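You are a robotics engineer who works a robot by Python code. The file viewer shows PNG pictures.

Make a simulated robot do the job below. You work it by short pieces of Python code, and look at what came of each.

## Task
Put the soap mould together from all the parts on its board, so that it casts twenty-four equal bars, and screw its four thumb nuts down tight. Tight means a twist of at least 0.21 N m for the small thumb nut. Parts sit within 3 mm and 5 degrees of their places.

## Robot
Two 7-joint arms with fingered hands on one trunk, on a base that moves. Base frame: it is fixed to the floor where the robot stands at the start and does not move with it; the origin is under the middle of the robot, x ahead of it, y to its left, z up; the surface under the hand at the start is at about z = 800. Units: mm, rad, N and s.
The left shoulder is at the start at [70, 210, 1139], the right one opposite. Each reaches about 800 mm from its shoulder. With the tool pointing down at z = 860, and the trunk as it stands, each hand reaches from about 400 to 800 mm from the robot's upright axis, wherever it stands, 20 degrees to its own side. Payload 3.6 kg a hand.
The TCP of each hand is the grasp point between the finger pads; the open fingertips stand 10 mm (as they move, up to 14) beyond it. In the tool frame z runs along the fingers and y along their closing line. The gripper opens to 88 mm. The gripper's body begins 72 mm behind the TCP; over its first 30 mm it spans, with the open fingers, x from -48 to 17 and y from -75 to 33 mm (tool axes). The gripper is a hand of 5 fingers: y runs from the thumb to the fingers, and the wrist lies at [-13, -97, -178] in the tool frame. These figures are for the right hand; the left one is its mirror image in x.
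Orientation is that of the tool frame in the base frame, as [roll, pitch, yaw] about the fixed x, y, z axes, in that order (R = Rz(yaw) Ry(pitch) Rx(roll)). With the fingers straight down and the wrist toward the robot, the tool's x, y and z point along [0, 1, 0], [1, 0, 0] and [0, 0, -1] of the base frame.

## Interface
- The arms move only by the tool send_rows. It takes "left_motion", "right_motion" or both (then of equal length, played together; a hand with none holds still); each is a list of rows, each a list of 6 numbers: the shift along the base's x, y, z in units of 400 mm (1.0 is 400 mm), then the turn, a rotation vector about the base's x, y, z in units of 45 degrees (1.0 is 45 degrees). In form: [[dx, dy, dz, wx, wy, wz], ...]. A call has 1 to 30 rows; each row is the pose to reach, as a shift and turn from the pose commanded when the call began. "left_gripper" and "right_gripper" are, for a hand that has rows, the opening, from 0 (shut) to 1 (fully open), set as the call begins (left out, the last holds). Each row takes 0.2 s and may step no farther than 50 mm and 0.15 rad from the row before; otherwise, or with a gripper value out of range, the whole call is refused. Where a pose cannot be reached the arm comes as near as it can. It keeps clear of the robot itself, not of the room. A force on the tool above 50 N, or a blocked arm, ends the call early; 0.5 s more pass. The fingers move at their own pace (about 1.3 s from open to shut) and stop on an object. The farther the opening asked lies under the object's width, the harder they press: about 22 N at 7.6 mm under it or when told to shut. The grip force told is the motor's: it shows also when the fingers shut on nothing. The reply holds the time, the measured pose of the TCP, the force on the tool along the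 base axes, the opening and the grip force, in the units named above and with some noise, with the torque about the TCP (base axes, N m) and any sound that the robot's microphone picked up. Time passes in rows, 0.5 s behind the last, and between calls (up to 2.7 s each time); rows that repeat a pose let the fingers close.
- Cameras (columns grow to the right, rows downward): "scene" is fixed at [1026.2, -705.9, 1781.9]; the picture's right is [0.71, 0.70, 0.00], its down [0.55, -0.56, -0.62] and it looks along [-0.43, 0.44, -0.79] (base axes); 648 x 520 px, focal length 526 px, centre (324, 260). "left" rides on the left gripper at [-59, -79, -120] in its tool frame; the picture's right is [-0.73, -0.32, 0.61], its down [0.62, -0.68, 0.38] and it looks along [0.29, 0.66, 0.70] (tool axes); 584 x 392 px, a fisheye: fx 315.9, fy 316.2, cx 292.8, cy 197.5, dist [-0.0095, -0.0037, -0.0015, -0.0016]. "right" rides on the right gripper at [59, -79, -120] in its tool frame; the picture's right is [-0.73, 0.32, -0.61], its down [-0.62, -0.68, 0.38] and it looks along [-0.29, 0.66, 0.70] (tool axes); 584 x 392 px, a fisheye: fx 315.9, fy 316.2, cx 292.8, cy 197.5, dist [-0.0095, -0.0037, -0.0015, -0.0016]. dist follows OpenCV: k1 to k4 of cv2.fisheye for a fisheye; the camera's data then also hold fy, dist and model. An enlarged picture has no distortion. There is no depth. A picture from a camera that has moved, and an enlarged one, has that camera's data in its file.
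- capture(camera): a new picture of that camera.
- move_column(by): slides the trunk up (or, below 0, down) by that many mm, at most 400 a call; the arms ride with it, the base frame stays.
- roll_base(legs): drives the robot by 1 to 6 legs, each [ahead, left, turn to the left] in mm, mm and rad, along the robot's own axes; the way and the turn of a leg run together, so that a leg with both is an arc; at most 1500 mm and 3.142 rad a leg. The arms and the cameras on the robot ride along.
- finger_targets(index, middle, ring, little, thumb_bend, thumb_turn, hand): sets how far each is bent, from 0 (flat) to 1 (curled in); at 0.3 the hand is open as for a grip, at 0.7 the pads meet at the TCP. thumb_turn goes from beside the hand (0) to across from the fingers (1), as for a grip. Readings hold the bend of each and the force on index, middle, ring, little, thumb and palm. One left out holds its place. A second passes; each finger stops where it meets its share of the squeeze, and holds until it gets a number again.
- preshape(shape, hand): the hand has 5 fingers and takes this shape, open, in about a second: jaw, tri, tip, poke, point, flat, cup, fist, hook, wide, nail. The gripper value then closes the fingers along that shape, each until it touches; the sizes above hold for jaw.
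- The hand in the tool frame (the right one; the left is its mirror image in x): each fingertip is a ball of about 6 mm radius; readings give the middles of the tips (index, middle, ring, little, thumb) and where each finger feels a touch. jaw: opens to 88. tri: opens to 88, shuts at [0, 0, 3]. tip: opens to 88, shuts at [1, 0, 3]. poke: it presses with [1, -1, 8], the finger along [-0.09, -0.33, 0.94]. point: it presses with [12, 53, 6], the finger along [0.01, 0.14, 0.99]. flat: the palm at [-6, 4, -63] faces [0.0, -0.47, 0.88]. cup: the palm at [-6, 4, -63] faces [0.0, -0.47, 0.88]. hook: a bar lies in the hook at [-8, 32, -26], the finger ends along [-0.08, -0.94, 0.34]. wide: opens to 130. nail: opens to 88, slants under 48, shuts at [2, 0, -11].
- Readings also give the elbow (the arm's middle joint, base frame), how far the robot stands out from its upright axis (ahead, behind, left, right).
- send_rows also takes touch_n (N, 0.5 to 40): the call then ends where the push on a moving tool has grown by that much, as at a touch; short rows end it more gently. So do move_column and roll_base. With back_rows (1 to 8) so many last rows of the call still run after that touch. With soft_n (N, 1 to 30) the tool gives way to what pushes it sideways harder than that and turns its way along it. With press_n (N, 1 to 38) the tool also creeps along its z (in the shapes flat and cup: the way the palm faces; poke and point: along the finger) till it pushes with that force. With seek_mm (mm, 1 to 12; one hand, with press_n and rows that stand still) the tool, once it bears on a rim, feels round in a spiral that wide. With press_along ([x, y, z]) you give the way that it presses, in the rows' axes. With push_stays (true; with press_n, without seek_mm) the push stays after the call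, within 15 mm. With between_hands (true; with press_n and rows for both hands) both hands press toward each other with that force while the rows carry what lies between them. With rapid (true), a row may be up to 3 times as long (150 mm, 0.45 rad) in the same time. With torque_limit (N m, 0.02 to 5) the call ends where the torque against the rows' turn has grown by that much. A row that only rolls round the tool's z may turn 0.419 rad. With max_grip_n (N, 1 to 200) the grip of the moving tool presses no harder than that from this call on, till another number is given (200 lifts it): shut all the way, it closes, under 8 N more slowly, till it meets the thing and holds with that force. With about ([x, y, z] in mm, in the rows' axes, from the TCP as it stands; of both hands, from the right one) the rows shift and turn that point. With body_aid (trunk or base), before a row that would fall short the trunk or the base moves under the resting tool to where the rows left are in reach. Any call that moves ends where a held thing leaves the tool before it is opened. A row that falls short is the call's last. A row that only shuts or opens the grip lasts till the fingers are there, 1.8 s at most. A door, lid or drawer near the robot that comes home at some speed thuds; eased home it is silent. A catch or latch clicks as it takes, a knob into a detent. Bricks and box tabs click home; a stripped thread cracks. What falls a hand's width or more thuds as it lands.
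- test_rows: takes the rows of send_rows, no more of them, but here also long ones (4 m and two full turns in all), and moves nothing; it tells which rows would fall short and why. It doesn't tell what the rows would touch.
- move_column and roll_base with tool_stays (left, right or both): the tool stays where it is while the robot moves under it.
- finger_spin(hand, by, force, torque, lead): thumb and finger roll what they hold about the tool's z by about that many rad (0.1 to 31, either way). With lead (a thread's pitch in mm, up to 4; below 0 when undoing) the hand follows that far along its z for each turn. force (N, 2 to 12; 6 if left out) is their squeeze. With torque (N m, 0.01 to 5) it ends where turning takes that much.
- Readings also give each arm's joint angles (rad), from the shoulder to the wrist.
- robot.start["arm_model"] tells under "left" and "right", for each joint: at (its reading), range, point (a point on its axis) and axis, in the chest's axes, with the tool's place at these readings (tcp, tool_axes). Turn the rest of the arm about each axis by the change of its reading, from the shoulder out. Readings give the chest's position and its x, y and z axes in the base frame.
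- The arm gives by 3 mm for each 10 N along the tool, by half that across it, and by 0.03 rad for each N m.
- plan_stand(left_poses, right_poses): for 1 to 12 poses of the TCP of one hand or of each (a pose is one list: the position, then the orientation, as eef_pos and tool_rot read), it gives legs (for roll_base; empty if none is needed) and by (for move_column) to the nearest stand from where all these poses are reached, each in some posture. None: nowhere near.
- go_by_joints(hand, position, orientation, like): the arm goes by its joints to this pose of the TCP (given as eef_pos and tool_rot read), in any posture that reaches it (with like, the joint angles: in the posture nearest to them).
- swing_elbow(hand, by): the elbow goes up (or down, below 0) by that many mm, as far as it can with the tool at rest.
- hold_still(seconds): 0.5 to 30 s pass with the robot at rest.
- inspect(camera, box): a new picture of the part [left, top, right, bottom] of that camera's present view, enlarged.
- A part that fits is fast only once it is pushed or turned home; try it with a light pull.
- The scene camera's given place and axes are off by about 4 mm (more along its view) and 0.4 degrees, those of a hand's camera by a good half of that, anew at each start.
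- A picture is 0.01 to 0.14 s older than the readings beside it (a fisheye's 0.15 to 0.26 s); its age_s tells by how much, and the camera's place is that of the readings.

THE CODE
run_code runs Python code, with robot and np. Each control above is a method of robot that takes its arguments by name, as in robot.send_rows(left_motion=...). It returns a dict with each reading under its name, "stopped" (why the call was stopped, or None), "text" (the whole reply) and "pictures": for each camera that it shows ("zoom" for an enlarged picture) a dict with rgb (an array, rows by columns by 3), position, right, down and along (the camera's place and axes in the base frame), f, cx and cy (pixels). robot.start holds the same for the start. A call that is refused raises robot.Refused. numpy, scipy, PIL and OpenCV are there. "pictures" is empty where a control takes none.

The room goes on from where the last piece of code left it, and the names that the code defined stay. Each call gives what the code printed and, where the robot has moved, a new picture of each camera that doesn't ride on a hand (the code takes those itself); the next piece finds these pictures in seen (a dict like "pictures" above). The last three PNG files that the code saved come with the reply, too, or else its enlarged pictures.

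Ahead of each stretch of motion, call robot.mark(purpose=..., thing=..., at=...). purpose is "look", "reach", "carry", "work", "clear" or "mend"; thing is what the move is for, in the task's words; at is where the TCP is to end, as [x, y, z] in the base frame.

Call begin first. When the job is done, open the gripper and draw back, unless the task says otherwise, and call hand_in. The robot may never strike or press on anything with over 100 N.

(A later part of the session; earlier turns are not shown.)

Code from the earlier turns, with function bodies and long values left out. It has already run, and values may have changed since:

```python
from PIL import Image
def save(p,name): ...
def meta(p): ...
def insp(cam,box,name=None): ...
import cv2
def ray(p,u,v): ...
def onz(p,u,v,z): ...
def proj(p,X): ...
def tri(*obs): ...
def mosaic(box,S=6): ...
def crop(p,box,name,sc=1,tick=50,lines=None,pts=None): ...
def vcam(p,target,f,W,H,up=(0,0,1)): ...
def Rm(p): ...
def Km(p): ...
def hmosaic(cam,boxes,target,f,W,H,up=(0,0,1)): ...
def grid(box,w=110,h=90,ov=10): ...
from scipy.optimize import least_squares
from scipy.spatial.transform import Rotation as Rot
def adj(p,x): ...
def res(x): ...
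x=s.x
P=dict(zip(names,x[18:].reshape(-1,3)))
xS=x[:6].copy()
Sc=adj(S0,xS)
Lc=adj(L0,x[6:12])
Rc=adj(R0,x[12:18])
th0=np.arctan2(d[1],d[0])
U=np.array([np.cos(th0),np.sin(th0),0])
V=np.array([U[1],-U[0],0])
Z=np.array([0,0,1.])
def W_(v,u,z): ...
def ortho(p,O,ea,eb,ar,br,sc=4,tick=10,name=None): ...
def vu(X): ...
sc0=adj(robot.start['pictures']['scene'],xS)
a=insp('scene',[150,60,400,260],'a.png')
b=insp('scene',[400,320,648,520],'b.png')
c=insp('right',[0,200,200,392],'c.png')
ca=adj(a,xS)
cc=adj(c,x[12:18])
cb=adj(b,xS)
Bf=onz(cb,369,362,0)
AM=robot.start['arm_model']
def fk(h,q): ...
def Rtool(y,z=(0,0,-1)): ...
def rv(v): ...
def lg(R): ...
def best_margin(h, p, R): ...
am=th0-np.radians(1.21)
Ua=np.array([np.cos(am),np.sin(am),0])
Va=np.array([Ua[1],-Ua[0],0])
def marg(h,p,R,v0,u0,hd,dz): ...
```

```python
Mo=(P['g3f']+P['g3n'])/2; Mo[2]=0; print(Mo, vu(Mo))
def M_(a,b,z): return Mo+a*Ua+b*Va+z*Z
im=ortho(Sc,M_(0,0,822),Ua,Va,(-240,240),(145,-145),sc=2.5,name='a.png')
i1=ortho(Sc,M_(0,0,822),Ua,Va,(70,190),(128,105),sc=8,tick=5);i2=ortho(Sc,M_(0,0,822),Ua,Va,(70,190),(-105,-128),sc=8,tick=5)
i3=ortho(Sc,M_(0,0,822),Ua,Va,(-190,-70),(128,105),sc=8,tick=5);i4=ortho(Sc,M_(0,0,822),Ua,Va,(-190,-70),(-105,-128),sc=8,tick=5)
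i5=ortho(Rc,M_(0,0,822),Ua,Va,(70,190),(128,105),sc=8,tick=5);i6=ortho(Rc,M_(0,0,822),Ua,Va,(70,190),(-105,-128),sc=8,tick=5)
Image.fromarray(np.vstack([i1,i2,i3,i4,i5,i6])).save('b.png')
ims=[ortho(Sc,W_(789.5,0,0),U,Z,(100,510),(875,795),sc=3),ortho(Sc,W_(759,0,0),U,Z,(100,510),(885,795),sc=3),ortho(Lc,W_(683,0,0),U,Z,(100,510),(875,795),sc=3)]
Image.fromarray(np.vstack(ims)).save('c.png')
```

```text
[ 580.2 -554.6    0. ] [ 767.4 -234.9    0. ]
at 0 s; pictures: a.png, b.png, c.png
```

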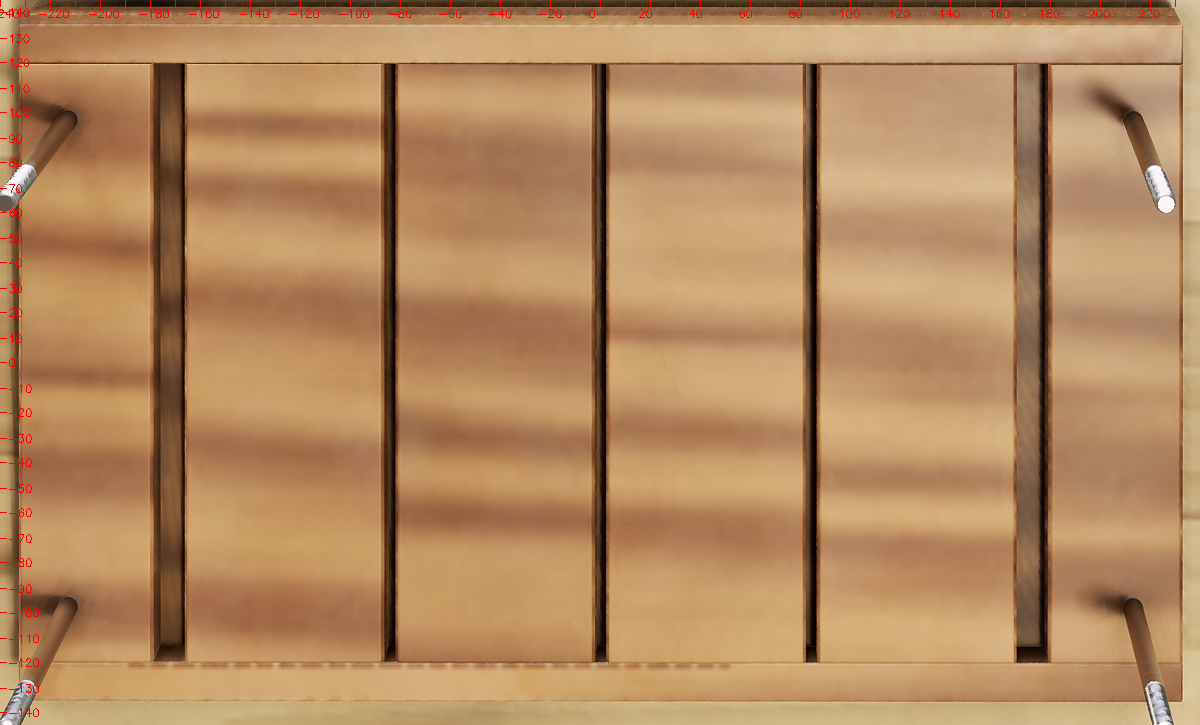

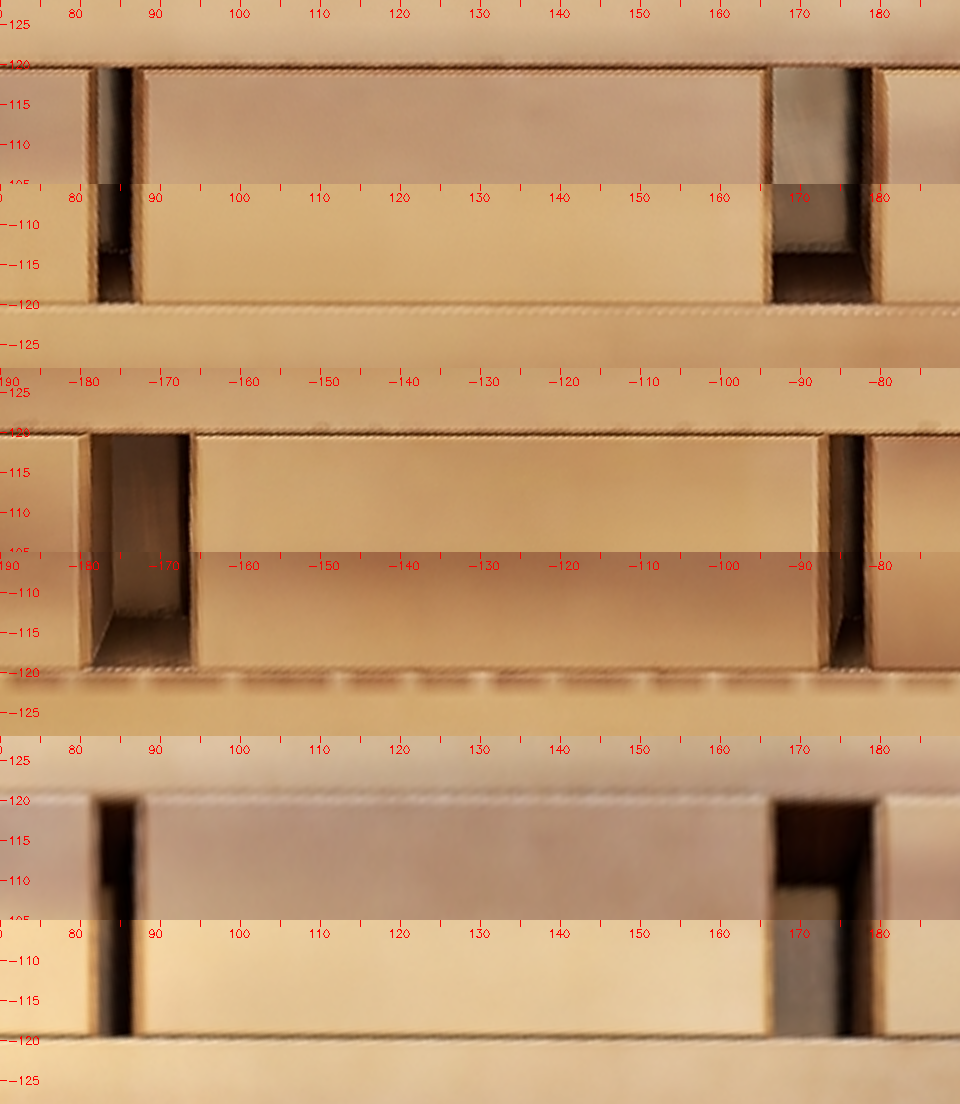

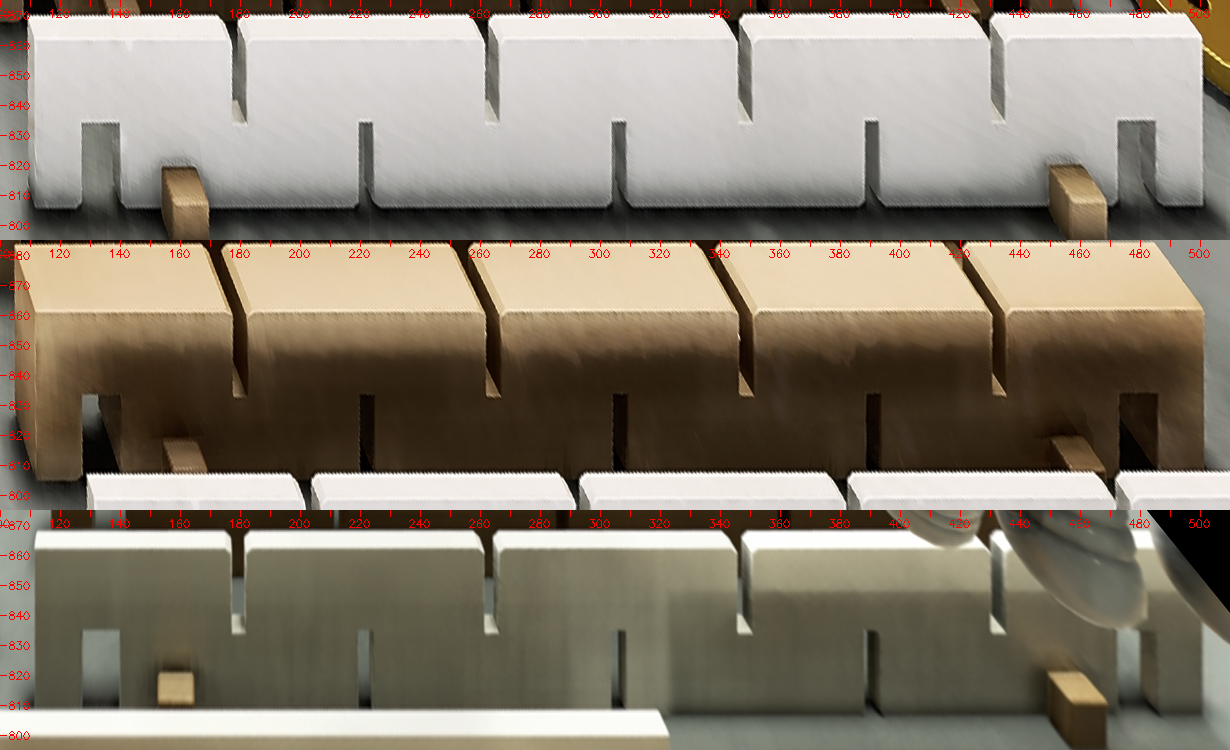

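```python
src=r'''
from scipy.ndimage import map_coordinates, gaussian_filter1d
def plate_model(L,H,T,bot,top,D=28.5,ch=1.5):
    segs=[];boxes=[]
    def side(z0,sg,slots):
        xs=-L/2
        for c,w in sorted(slots):
            segs.append(((xs,z0),(c-w/2-ch,z0)))
            segs.append(((c-w/2,z0+sg*ch),(c-w/2,z0+sg*D))); segs.append(((c+w/2,z0+sg*ch),(c+w/2,z0+sg*D)))
            segs.append(((c-w/2,z0+sg*D),(c+w/2,z0+sg*D))); xs=c+w/2+ch
        segs.append(((xs,z0),(L/2,z0)))
    side(0,1,bot);side(H,-1,top)
    segs+= [((-L/2,0),(-L/2,H)),((L/2,0),(L/2,H))]
    E=[((a[0],y,a[1]),(b[0],y,b[1])) for a,b in segs for y in(-T/2,T/2)]
    E+=[((x,-T/2,z),(x,T/2,z)) for x in(-L/2,L/2) for z in(0,H)]
    cuts=sorted([(c-w/2,c+w/2,0) for c,w in bot]+[(c-w/2,c+w/2,1) for c,w in top]);xs=-L/2
    for a,b,k in cuts:
        boxes.append(((xs,-T/2,0),(a,T/2,H))); boxes.append(((a-.5,-T/2,D if k==0 else 0),(b+.5,T/2,H if k==0 else H-D))); xs=b
    boxes.append(((xs,-T/2,0),(L/2,T/2,H)))
    return dict(E=np.array(E,float),B=np.array(boxes,float),L=L,H=H,T=T)
def samples(m,step=2.):
    Pn=[];Tn=[]
    for a,b in m['E']:
        l=np.linalg.norm(b-a);t=(b-a)/l;e=min(1.5,l*.35);n=max(2,int((l-2*e)/step)+1)
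        for s in np.linspace(e,l-e,n):Pn.append(a+t*s);Tn.append(t)
    return np.array(Pn),np.array(Tn)
def hidden(o,X,objs,eps=.12):
    hid=np.zeros(len(X),bool)
    for m,(R,t) in objs:
        ol=R.T@(o-t);Xl=(X-t)@R;d=Xl-ol;d[np.abs(d)<1e-9]=1e-9
        for lo,hi in m['B']:
            t1=(lo+eps-ol)/d;t2=(hi-eps-ol)/d
            tn=np.minimum(t1,t2).max(1);tf=np.maximum(t1,t2).min(1)
            hid|=(tn<tf)&(tn<1)&(tf>0)
    return hid
def hid_caps(o,X,caps):
    hid=np.zeros(len(X),bool);d=X-o;l=np.linalg.norm(d,axis=1);d=d/l[:,None]
    for a,b,ra,rb in caps:
        for s in np.linspace(0,1,max(2,int(np.linalg.norm(b-a)/6))):
            c=a+(b-a)*s-o;r=ra+(rb-ra)*s;tt=d@c
            hid|=(c@c-tt**2<r*r)&(tt>0)&(tt<l+r*.5)
    return hid
def search(p,X,T,wmm,thr=5.):
    q=proj(p,X);q2=proj(p,X+T*.5);tg=q2-q;tl=np.linalg.norm(tg,axis=1);tg/=tl[:,None]+1e-9;n=np.stack([-tg[:,1],tg[:,0]],1)
    dist=np.linalg.norm(X-p['position'],axis=1);ppm=p['f']/dist
    H,W=p['rgb'].shape[:2];w=np.maximum(wmm*ppm,2.5);mg=w+4
    ok=(q[:,0]>mg)&(q[:,0]<W-mg)&(q[:,1]>mg)&(q[:,1]<H-mg)&(((X-p['position'])@p['along'])>20)&(tl>.12*ppm*.5)
    idx=np.where(ok)[0]
    if len(idx)==0: return idx,np.zeros((0,2)),np.zeros((0,2)),np.zeros(0)
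    wm=w[idx].max();s=np.arange(-np.ceil(wm)-3,np.ceil(wm)+3.01,.5)
    prof=0
    for k in(-2,-1,0,1,2):
        c=(q[idx,None,:]+s[None,:,None]*n[idx,None,:]+k*tg[idx,None,:]).astype(np.float32)
        prof=prof+cv2.remap(p['rgb'],c[...,0],c[...,1],cv2.INTER_LINEAR).astype(np.float32)/5
    g=np.linalg.norm(gaussian_filter1d(prof,p.get('blur',1.6),axis=1,order=1),axis=2)*2/1.73
    pk=(g[:,1:-1]>=g[:,:-2])&(g[:,1:-1]>g[:,2:])&(np.abs(s[None,1:-1])<=w[idx,None])&(g[:,1:-1]>thr)
    sc=np.where(pk,np.sqrt(g[:,1:-1])*np.exp(-.5*(s[None,1:-1]/(w[idx,None]*.6))**2),0)
    j=sc.argmax(1)+1;good=sc.max(1)>0;ii=np.arange(len(idx))
    a,b,c=g[ii,j-1],g[ii,j],g[ii,j+1];off=s[j]+.25*(a-c)/np.minimum(a-2*b+c,-1e-6)
    m=q[idx]+off[:,None]*n[idx]
    return idx[good],m[good],n[idx][good],(np.minimum(b/15,1)/ppm[idx])[good]
def padd(pose,x,c=None):
    R,t=pose;dR=rv(x[3:6]);c=t if c is None else c
    return dR@R,dR@(t-c)+c+x[:3]
def fit_obj(m,pose,pics,others=(),caps=(),wins=(3,2,1.2,.7,.5),sig=(5,5,5,.05,.05,.05),verbose=True,step=2.):
    Pl,Tl=samples(m,step);x=np.zeros(6);c=pose[1]+pose[0]@np.array([0,0,m.get('H',0)/2]);sig=np.array(sig,float)
    for w in wins:
        R,t=padd(pose,x,c);X=Pl@R.T+t;T=Tl@R.T;ob=[];vc={}
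        for p in pics:
            key=tuple(np.round(p['position'],2))
            if key not in vc: vc[key]=np.where(~hidden(p['position'],X,[(m,(R,t))]+list(others))&~hid_caps(p['position'],X,caps))[0]
            vis=vc[key];i,mm,n,wt=search(p,X[vis],T[vis],w)
            if len(i): ob.append((p,vis[i],mm,n,wt))
        def f(x):
            R,t=padd(pose,x,c)
            return np.concatenate([((proj(p,Pl[i]@R.T+t)-mm)*n).sum(1)*wt/.15 for p,i,mm,n,wt in ob]+[x/sig*2])
        s=least_squares(f,x,loss='cauchy',f_scale=max(1,w*2),x_scale=[1,1,1,.01,.01,.01]);x=s.x
    r=f(x)[:-6]*.15
    if verbose: print('fit n',len(r),'med %.2f'%np.median(np.abs(r)),'d',x[:3].round(2).tolist(),np.degrees(x[3:]).round(2).tolist())
    return padd(pose,x,c)
def overlay(p,objs,allobjs=None,caps=(),col=(0,255,0),im=None):
    im=p['rgb'].copy() if im is None else im
    for m,(R,t) in objs:
        Pl,_=samples(m,2.5);X=Pl@R.T+t;v=~hidden(p['position'],X,allobjs or objs)&~hid_caps(p['position'],X,caps)&(((X-p['position'])@p['along'])>20)
        if v.any():
            for q in proj(p,X[v]):
                if np.abs(q).max()<2e4: cv2.circle(im,(int(q[0]*16),int(q[1]*16)),14,col,-1,cv2.LINE_AA,4)
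    return im
'''
exec(src)
SB=[(-97.4,12.6),(-31.1,4.6),(31.1,4.6),(97.4,12.6)]
LB=[(-172.8,12.6),(-84.6,4.6),(0,4.6),(84.6,4.6),(172.8,12.6)];LT=[(-126.9,4.6),(-42.3,4.6),(42.3,4.6),(126.9,4.6)]
MOD=dict(tw=plate_model(238.5,68,12,SB,[]),tp=plate_model(238.5,68,4,SB,[]),sp=plate_model(238.5,56,4,SB,[]),lw=plate_model(389.6,56,12,LB,LT),lp=plate_model(389.6,56,4,LB,LT))
Rr=np.array([U,-V,Z]).T
init=dict(A1=('sp',546.8,170.4),A2=('tw',578.5,170.4),A3=('sp',611,170.4),A4=('tp',642.8,170.4),B0=('sp',514.5,443),B1=('tp',546.6,443),B2=('tp',578.6,443),B3=('tw',610.6,443),B4=('sp',642.6,443),L1=('lp',685.5,306.3),L2=('lw',719.5,306.3),L3=('lw',753.4,306.3),L4=('lp',787.5,306.3))
OB={k:[MOD[m],(Rr,W_(v,u,806))] for k,(m,v,u) in init.items()}
Lc['blur']=Rc['blur']=2.5
def handcaps(p,R,h):
    s=1 if h=='right' else -1;f=lambda x,y,z:p+R@np.array([x*s,y,z])
    return [(f(-12,25,-8),f(-12,35,-70),38,45),(f(0,-25,-5),f(0,-35,-50),28,28),(f(-12,-10,-85),f(-13,-97,-178),45,50)]
cp=handcaps(np.array([568.6,-15.6,1055.2]),Rtool([1,0,0]),'left')
for k in OB:
    OB[k][1]=fit_obj(OB[k][0],OB[k][1],[Sc,Lc,Rc],[tuple(v) for j,v in OB.items() if j!=k],cp,wins=(1.5,1,.7,.5),verbose=False)
    R,t=OB[k][1];print(k,vu(t),'top',vu(t+R[:,2]*OB[k][0]['H']),np.degrees(Rr.T@lg(R@Rr.T)).round(2).tolist())
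im=overlay(Sc,[tuple(v) for v in OB.values()]);Image.fromarray(im[50:1100,1450:2950]).save('a.png')
hz=adj(insp('scene',[370,85,478,185]),xS)
ortho(hz,np.array([568.6,-15.6,1055.2]),np.array([1.,0,0]),Z,(-110,110),(150,-30),sc=4,name='b.png')
```

```text
A1 [546.6 170.5 805.7] top [546.7 170.4 861.7] [0.11, -0.05, 0.04]
A2 [578.4 170.5 805.9] top [578.9 170.4 873.9] [0.4, -0.04, 0.05]
A3 [610.5 170.5 805.9] top [611.  170.5 861.9] [0.45, -0.04, 0.04]
A4 [642.8 170.6 806. ] top [643.1 170.5 874. ] [0.22, -0.06, 0.03]
B0 [514.2 441.7 805.6] top [514.3 441.7 861.6] [0.1, -0.04, 0.05]
B1 [546.3 441.6 805.8] top [546.4 441.6 873.8] [0.05, -0.03, 0.05]
B2 [578.4 441.7 805.8] top [578.5 441.7 873.8] [0.1, -0.02, 0.05]
B3 [610.6 441.7 805.9] top [610.7 441.7 873.9] [0.08, -0.04, 0.06]
B4 [642.6 442.  805.8] top [642.7 442.  861.8] [0.06, 0.0, 0.05]
L1 [684.9 306.3 805.9] top [685.1 306.3 861.9] [0.26, -0.01, 0.06]
L2 [719.  306.3 806. ] top [719.2 306.2 862. ] [0.22, -0.01, 0.06]
L3 [753.3 306.3 806. ] top [753.3 306.3 862. ] [0.04, -0.0, 0.06]
L4 [787.4 306.3 806. ] top [787.4 306.3 862. ] [0.01, -0.01, 0.05]
at 0 s; pictures: a.png, b.png
```

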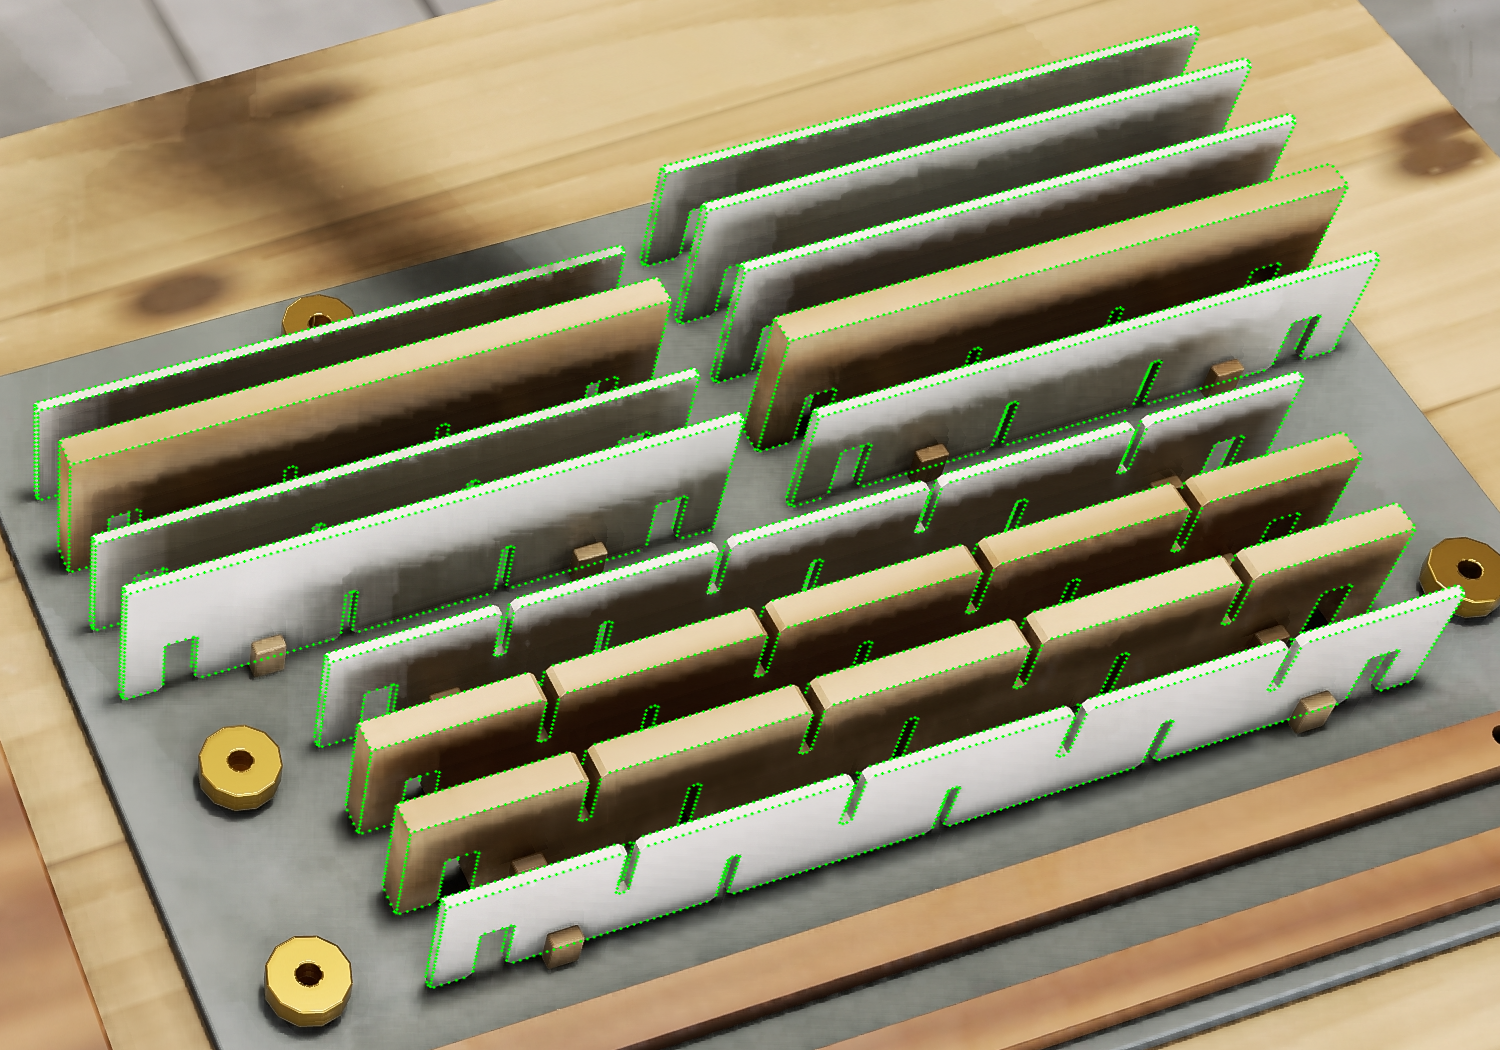

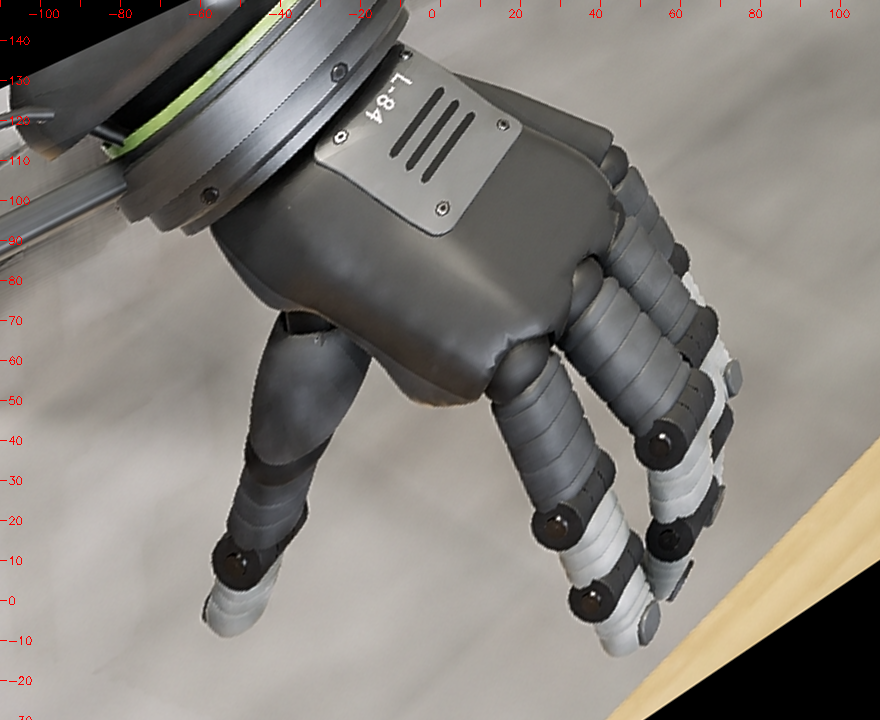

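```python
src2=r'''
from scipy.spatial.transform import Slerp
ST={}
def upd(r,show=True):
    for k,v in r.items():
        if k not in('pictures','text'): ST[k]=v
    if show:
        s='t %.1f stop %s'%(r['time_s'],r.get('stopped'))
        for h in('left','right'):
            if h+'_eef_pos' in r:
                p,R=pose(h);s+='\n %s vu %s F %s T %s w %s g %s'%(h[0],vu(p),r[h+'_force'],r[h+'_wrist_torque'],r[h+'_width'],r[h+'_finger_force'])
        print(s)
    return r
def pose(h): return np.array(ST[h+'_eef_pos'],float),Rot.from_euler('xyz',ST[h+'_tool_rot']).as_matrix()
def dense(start,wps):
    # wps: (p,R[,blend radius]); quadratic blends at the corners
    Pn=[np.array(start[0],float)]+[np.array(w[0],float) for w in wps];Rs=[start[1]]+[w[1] for w in wps];bl=[0]+[(w[2] if len(w)>2 else 0) for w in wps];bl[-1]=0
    ln=[max(np.linalg.norm(Pn[i+1]-Pn[i]),np.linalg.norm(lg(Rs[i+1]@Rs[i].T))*150,1e-6) for i in range(len(wps))]
    def li(a,b,s): return a[0]+(b[0]-a[0])*s,rv(lg(b[1]@a[1].T)*s)@a[1]
    N=list(zip(Pn,Rs));out=[N[0]]
    for i in range(len(wps)):
        s0=min(bl[i]/ln[i],.5);s1=1-min(bl[i+1]/ln[i],.5)
        for s in np.linspace(s0,s1,40)[1:]: out.append(li(N[i],N[i+1],s))
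        if bl[i+1]>0:
            A=out[-1];C=li(N[i+1],N[i+2],min(bl[i+1]/ln[i+1],.5))
            for s in np.linspace(0,1,30)[1:]: out.append(li(li(A,N[i+1],s),li(N[i+1],C,s),s))
    return out
def cost(D,v,w): return np.r_[0,np.cumsum([max(np.linalg.norm(b[0]-a[0])/v,np.linalg.norm(lg(b[1]@a[1].T))/w,1e-7) for a,b in zip(D[:-1],D[1:])])]
def prof(n):
    sp=np.array([min(1,(i+1)/2.5,(n-i)/3.2) for i in range(n)]);return np.cumsum(sp)
def plan(start,wps,v,w):
    D=dense(start,wps);c=cost(D,v,w);n=1
    while prof(n)[-1]<c[-1]: n+=1
    return D,c,n
def resample(D,c,n):
    s=prof(n);s=s/s[-1]*c[-1];out=[]
    for x in s:
        i=min(max(np.searchsorted(c,x),1),len(D)-1);f=min(1,(x-c[i-1])/(c[i]-c[i-1]));a,b=D[i-1],D[i]
        out.append((a[0]+(b[0]-a[0])*f,rv(lg(b[1]@a[1].T)*f)@a[1]))
    return out
def torows(seq,base): return [list(map(float,np.r_[(p-base[0])/400,lg(R@base[1].T)/(np.pi/4)])) for p,R in seq]
CMD={}
def cmd(h):
    p,R=pose(h)
    if h in CMD and np.linalg.norm(CMD[h][0]-p)<2.5 and np.linalg.norm(lg(CMD[h][1]@R.T))<.02: return CMD[h]
    return p,R
def move(left=None,right=None,v=45,w=.14,lg_=None,rg=None,test=False,show=True,usecmd=True,**kw):
    H={h:x for h,x in(('left',left),('right',right)) if x is not None}
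    base={h:(cmd(h) if usecmd else pose(h)) for h in H};pl={h:plan(base[h],H[h],v,w) for h in H};n=max(x[2] for x in pl.values())
    seq={h:resample(pl[h][0],pl[h][1],n) for h in H}
    if test:
        k=np.unique(np.round(np.linspace(0,n-1,min(n,30))).astype(int))
        r=robot.test_rows(**{h+'_motion':torows([seq[h][i] for i in k],base[h]) for h in H});print(n,'rows:',r['text']);return r
    parts=np.array_split(np.arange(n),int(np.ceil(n/30)))
    for j,ix in enumerate(parts):
        a={h+'_motion':torows([seq[h][i] for i in ix],base[h]) for h in H}
        if j==0:
            if lg_ is not None:a['left_gripper']=lg_
            if rg is not None:a['right_gripper']=rg
        r=robot.send_rows(**a,**kw);upd(r,show and(j==len(parts)-1 or r['stopped']))
        for h in H: base[h]=CMD[h]=seq[h][ix[-1]]
        if r['stopped']:
            for h in H: CMD.pop(h,None)
            print(r['text'].split('\n')[0]);break
    return r
def grip(h,val,**kw):
    return upd(robot.send_rows(**{h+'_motion':[[0]*6],h+'_gripper':val},**kw))
def drive(v0,u0,hd=0):
    x,y,t=ST['robot x, y, heading'];d=rv([0,0,-t])@(W_(v0,u0,0)-[x,y,0]);CMD.clear()
    r=upd(robot.roll_base(legs=[[float(d[0]),float(d[1]),float(hd-t)]]));print(ST['robot x, y, heading'],vu(np.r_[ST['robot x, y, heading'][:2],0]));return r
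def mark(purpose,thing,at): robot.mark(purpose=purpose,thing=thing,at=[float(round(x,1)) for x in at])
def fingers(h): print(h,ST[h+'_fingertips'],ST[h+'_finger forces'],ST[h+'_bend'])
'''
exec(src2)
upd(robot.start,False)
def top(k): m,(R,t)=OB[k]; return t+R[:,2]*m['H']
pk=top('B3')-Z*14
mark('reach','end wall (thick tall plate)',pk)
r=drive(90,-75); print(r['text'])
```

```text
t 1.9 stop None
 l vu [ 603.8  168.1 1056.2] F [0.4, 0.5, -0.3] T [-0.01, 0.01, 0.0] w 87.6 g 0.0
 r vu [ 633.1 -241.  1137.9] F [0.0, 0.5, -0.4] T [0.01, 0.0, -0.01] w 87.8 g 0.0
[47.2, -105.1, 0.003] [ 89.4 -72.7   0. ]
time_s: 1.9
left_eef_pos: [615.0, -121.0, 1056.2]
left_tool_rot: [-3.139, -0.002, 1.574]
left_force: [0.4, 0.5, -0.3]
left_wrist_torque: [-0.01, 0.01, 0.0]
left_width: 87.6
left_finger_force: 0.0
left_shape: jaw
left_bend: [0.3, 0.3, 0.3, 0.3, 0.3, 0.97]
left_finger forces: [0.1, 0.0, 0.0, 0.0, 0.0, 0.1]
left_fingertips: [[-4.6, 48.6, 1.8], [9.1, 49.3, 3.3], [22.8, 49.6, 0.5], [36.0, 48.7, -15.8], [0.3, -50.2, 0.8]]
left_joint angles: [1.861, 0.291, -1.637, 1.585, 1.223, -1.414, 1.333]
left_elbow: [405.1, 164.1, 1224.6]
right_eef_pos: [457.4, -499.7, 1137.9]
right_tool_rot: [-3.14, -0.002, 1.573]
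right_force: [0.0, 0.5, -0.4]
right_wrist_torque: [0.01, 0.0, -0.01]
right_width: 87.8
right_finger_force: 0.0
right_shape: jaw
right_bend: [0.3, 0.3, 0.3, 0.3, 0.3, 0.97]
right_finger forces: [0.0, 0.1, 0.1, 0.0, 0.1, 0.0]
right_fingertips: [[4.9, 48.8, 2.1], [-9.0, 50.6, 2.5], [-23.2, 50.5, 0.5], [-36.1, 47.9, -16.6], [0.5, -50.0, 1.3]]
right_joint angles: [0.485, 2.025, -0.15, 2.065, 1.848, -1.089, 0.428]
right_elbow: [80.4, -592.8, 1270.1]
trunk travel left (down, up): [-675.0, 265.0]
robot x, y, heading: [47.2, -105.1, 0.003]
stands out: [632.0, 267.0, 330.0, 563.0]
chest position: [48.6, -106.6, 1139.8]
chest axes: [[1.0, 0.0002, -0.0019], [-0.0002, 1.0, 0.0005], [0.0019, -0.0005, 1.0]]
at 2 s; pictures: scene
```

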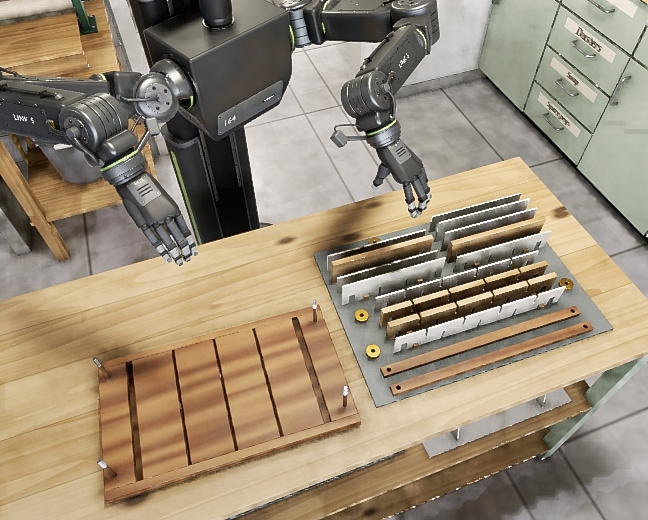

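```python
src3=r'''
GA=[172.8,84.6,0,-84.6,-172.8];GW=[12.6,4.6,4.6,4.6,12.6]
def mould_model():
    E=[];B=[]
    for a,w in zip(GA,GW):
        for s in(-1,1):
            E.append(((a+s*w/2,-119.7,-1.2),(a+s*w/2,119.7,-1.2)))
            E.append(((a-w/2,s*119.75,0),(a+w/2,s*119.75,0)))
    xs=[-232.8]+[x for a,w in sorted(zip(GA,GW)) for x in(a-w/2-1.2,a+w/2+1.2)]+[232.8]
    for i in range(0,len(xs),2): B.append(((xs[i],-135,-20),(xs[i+1],135,-.3)))
    for s in(-1,1):
        E.append(((s*232.8,-134,0),(s*232.8,134,0)));E.append(((-232,s*135,0),(232,s*135,0)))
    return dict(E=np.array(E,float),B=np.array(B,float))
def hand_pics(cam,boxes=None):
    boxes=boxes or [[x,y,x+200,y+200] for x in(0,192,384) for y in(0,192)]
    out=[]
    for b in boxes:
        z=insp(cam,b);z['blur']=2.2;out.append(z)
    return out
def selfcaps(h,tips=None):
    p,R=pose(h);s=1 if h=='right' else -1;f=lambda x,y,z:p+R@np.array([x*s,y,z]);T=np.array(ST[h+'_fingertips'])@R.T+p
    C=[]
    for i,x in enumerate((5,-9,-23,-36)):
        k=f(x*1.1,24,-58);mid=(T[i]+k)/2+R[:,1]*9
        C+=[(T[i],mid,9,11),(mid,k,11,12)]
    k=f(-3,-28,-68);mid=(T[4]+k)/2-R[:,1]*7
    C+=[(T[4],mid,9,13),(mid,k,13,20),(f(-14,5,-65),f(-14,-35,-105),30,36)]
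    return C
def armcaps(h):
    p,R=pose(h);s=1 if h=='right' else -1;f=lambda x,y,z:p+R@np.array([x*s,y,z]);el=np.array(ST[h+'_elbow'])
    return selfcaps(h)+[(f(-14,0,-70),f(-14,-35,-105),38,40),(f(-13,-45,-110),f(-13,-97,-178),42,52),(f(-13,-97,-178),el,52,60),(f(59,-79,-120),f(20,-60,-125),24,14)]
def fit_cam(pics,objs,occl=(),caps=(),wins=(3,2,1.2,.7,.5),sig=(3,.006),x0=None,verbose=True):
    X=[];T=[]
    for m,(R,t) in objs:
        Pl,Tl=samples(m,3.);X.append(Pl@R.T+t);T.append(Tl@R.T)
    X=np.vstack(X);T=np.vstack(T);o=pics[0]['position']
    v=~hidden(o,X,list(objs)+list(occl))&~hid_caps(o,X,caps);X=X[v];T=T[v];x=np.zeros(6) if x0 is None else x0.copy();sg=np.repeat(sig,3)
    for w in wins:
        ob=[]
        for p in pics:
            i,mm,n,wt=search(adj(p,x),X,T,w)
            if len(i):ob.append((p,i,mm,n,wt))
        f=lambda x:np.concatenate([((proj(adj(p,x),X[i])-mm)*n).sum(1)*wt/.15 for p,i,mm,n,wt in ob]+[x/sg*2])
        x=least_squares(f,x,loss='cauchy',f_scale=max(1,2*w),x_scale=[1,1,1,.003,.003,.003]).x
    r=f(x)[:-6]*.15
    if verbose:print('cam n',len(r),'med %.2f'%np.median(np.abs(r)),x[:3].round(2).tolist(),np.degrees(x[3:]).round(2).tolist())
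    return x
def sheet(ims,name,cols=3,size=430):
    ims=[cv2.resize(i,(size,int(size*i.shape[0]/i.shape[1])),interpolation=cv2.INTER_AREA) for i in ims];h=max(i.shape[0] for i in ims)
    ims=[np.pad(i,((0,h-i.shape[0]),(0,0),(0,0))) for i in ims]
    while len(ims)%cols: ims.append(ims[0]*0)
    Image.fromarray(np.vstack([np.hstack(ims[i:i+cols]) for i in range(0,len(ims),cols)])).save(name)
def world(ex=()): return [tuple(v) for k,v in OB.items() if k not in ex]
'''
exec(src3)
MOD['mould']=mould_model();Rmo=np.array([Ua,-Va,Z]).T
mp=fit_obj(MOD['mould'],(Rmo,M_(0,0,822)),[Sc,Rc,Lc],wins=(1,.7,.5),caps=handcaps(np.array([410.3,-393.4,1136.9]),Rtool([1,0,0]),'right'))
OB['mould']=[MOD['mould'],mp]
HE={'left':[],'right':[]}
def calib(h,pics=None,ex=(),occl=(),x0=None,**kw):
    pics=pics or hand_pics(h);p,R=pose(h);o='left' if h=='right' else 'right'
    x=fit_cam(pics,world(ex),occl,caps=selfcaps(h)+armcaps(o),x0=x0,**kw);HE[h].append((p,R,x,np.array(pics[0]['position'])))
    print(h,'in tool frame',(R.T@x[:3]).round(2).tolist(),np.degrees(R.T@x[3:]).round(2).tolist());return x,[adj(q,x) for q in pics]
xl,pl=calib('left');xr,pr=calib('right')
sheet([overlay(q,world(),caps=selfcaps('left')) for q in [pl[i] for i in(0,2,4,1,3,5)]],'a.png')
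sheet([overlay(q,world(),caps=selfcaps('right')) for q in [pr[i] for i in(0,2,4,1,3,5)]],'b.png')
```

```text
fit n 3163 med 0.15 d [0.07, -0.09, 0.1] [0.24, 0.11, 0.0]
cam n 4985 med 0.33 [2.71, -1.94, -1.8] [0.03, 0.08, 0.04]
left in tool frame [-1.95, 2.71, 1.79] [0.08, 0.03, -0.04]
cam n 6631 med 0.80 [0.44, -6.2, -2.66] [0.36, 0.08, 0.26]
right in tool frame [-6.2, 0.43, 2.64] [0.08, 0.36, -0.26]
at 2 s; pictures: a.png, b.png
```

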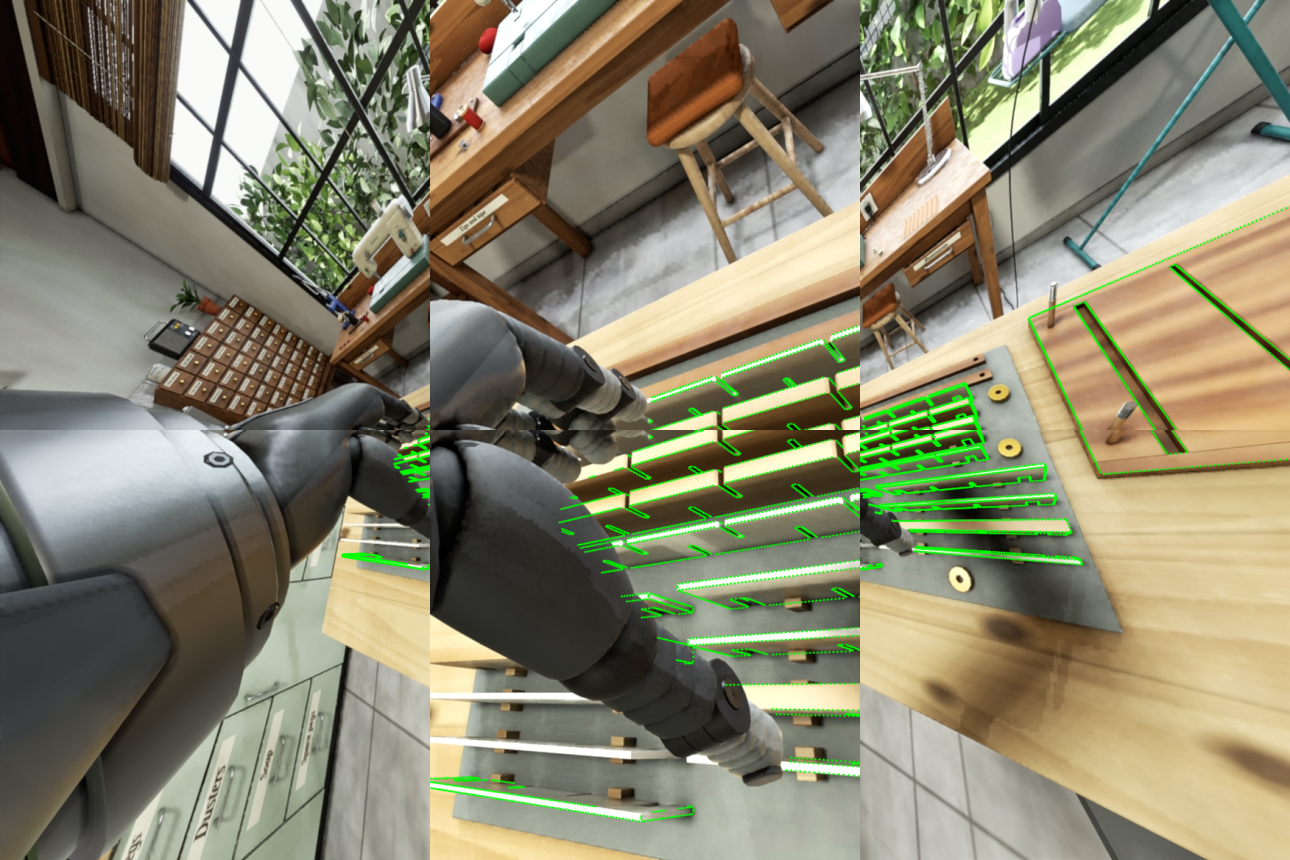

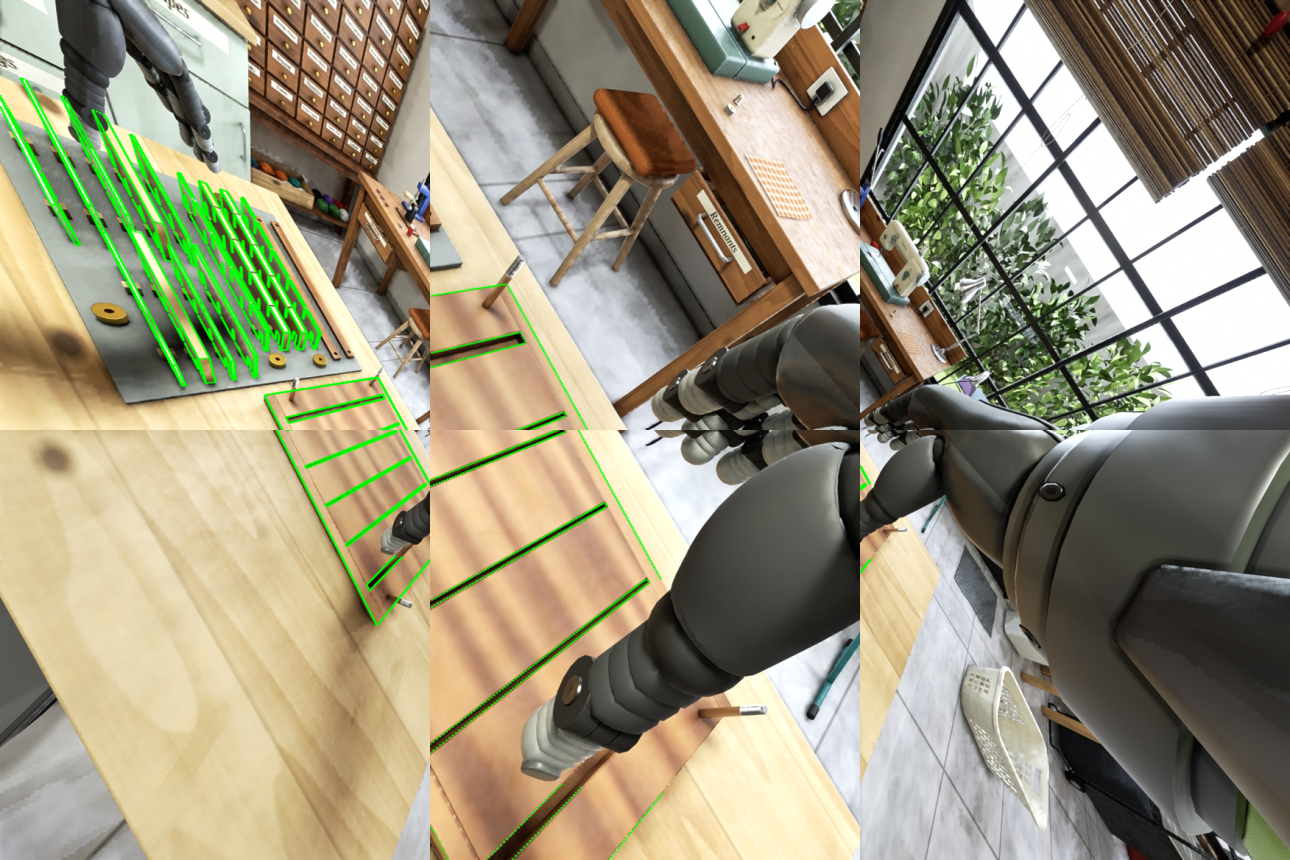

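```python
KP=np.array([P[k] for k in('nut0','nut1','nut2','b1r','b2r','sfl','snl','sfr')])
def dots(p,X,im=None):
    im=p['rgb'].copy() if im is None else im
    for q in proj(p,X):
        if np.abs(q).max()<5e3: cv2.circle(im,(int(q[0]*16),int(q[1]*16)),40,(255,0,0),1,cv2.LINE_AA,4)
    return im
def around(cam,X,half=50,ref=None):
    ref=ref or robot.capture(camera=cam)['pictures'][cam];u,v=proj(ref,X)[0];H,W=ref['rgb'].shape[:2]
    u=int(np.clip(u,half,W-half));v=int(np.clip(v,half,H-half));z=insp(cam,[u-half,v-half,u+half,v+half]);z['blur']=2.2;return z
a=around('right',P['nut2'],55);b=around('right',M_(-60,60,822),60);c=around('left',P['nut1'],55);d=around('left',P['snl'],55)
print([meta(q) for q in(a,c)])
sheet([dots(q,KP,overlay(q,world())) for q in(a,b,c,d)],'a.png',2,584)
```

```text
[{'position': array([ 378.2, -439.1, 1258.2]), 'right': array([ 0.3, -0.7,  0.6]), 'down': array([-0.7, -0.6, -0.4]), 'along': array([ 0.7, -0.3, -0.7]), 'f': 1077.6, 'cx': 927.1, 'cy': 700.8, 'age_s': 0.207, 'blur': 2.2}, {'position': array([ 535.4, -178.4, 1176.3]), 'right': array([-0.3, -0.7, -0.6]), 'down': array([-0.7,  0.6, -0.4]), 'along': array([ 0.7,  0.3, -0.7]), 'f': 1003.9, 'cx': -486.9, 'cy': 229.0, 'age_s': 0.195, 'blur': 2.2}]
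at 2 s; pictures: a.png
```

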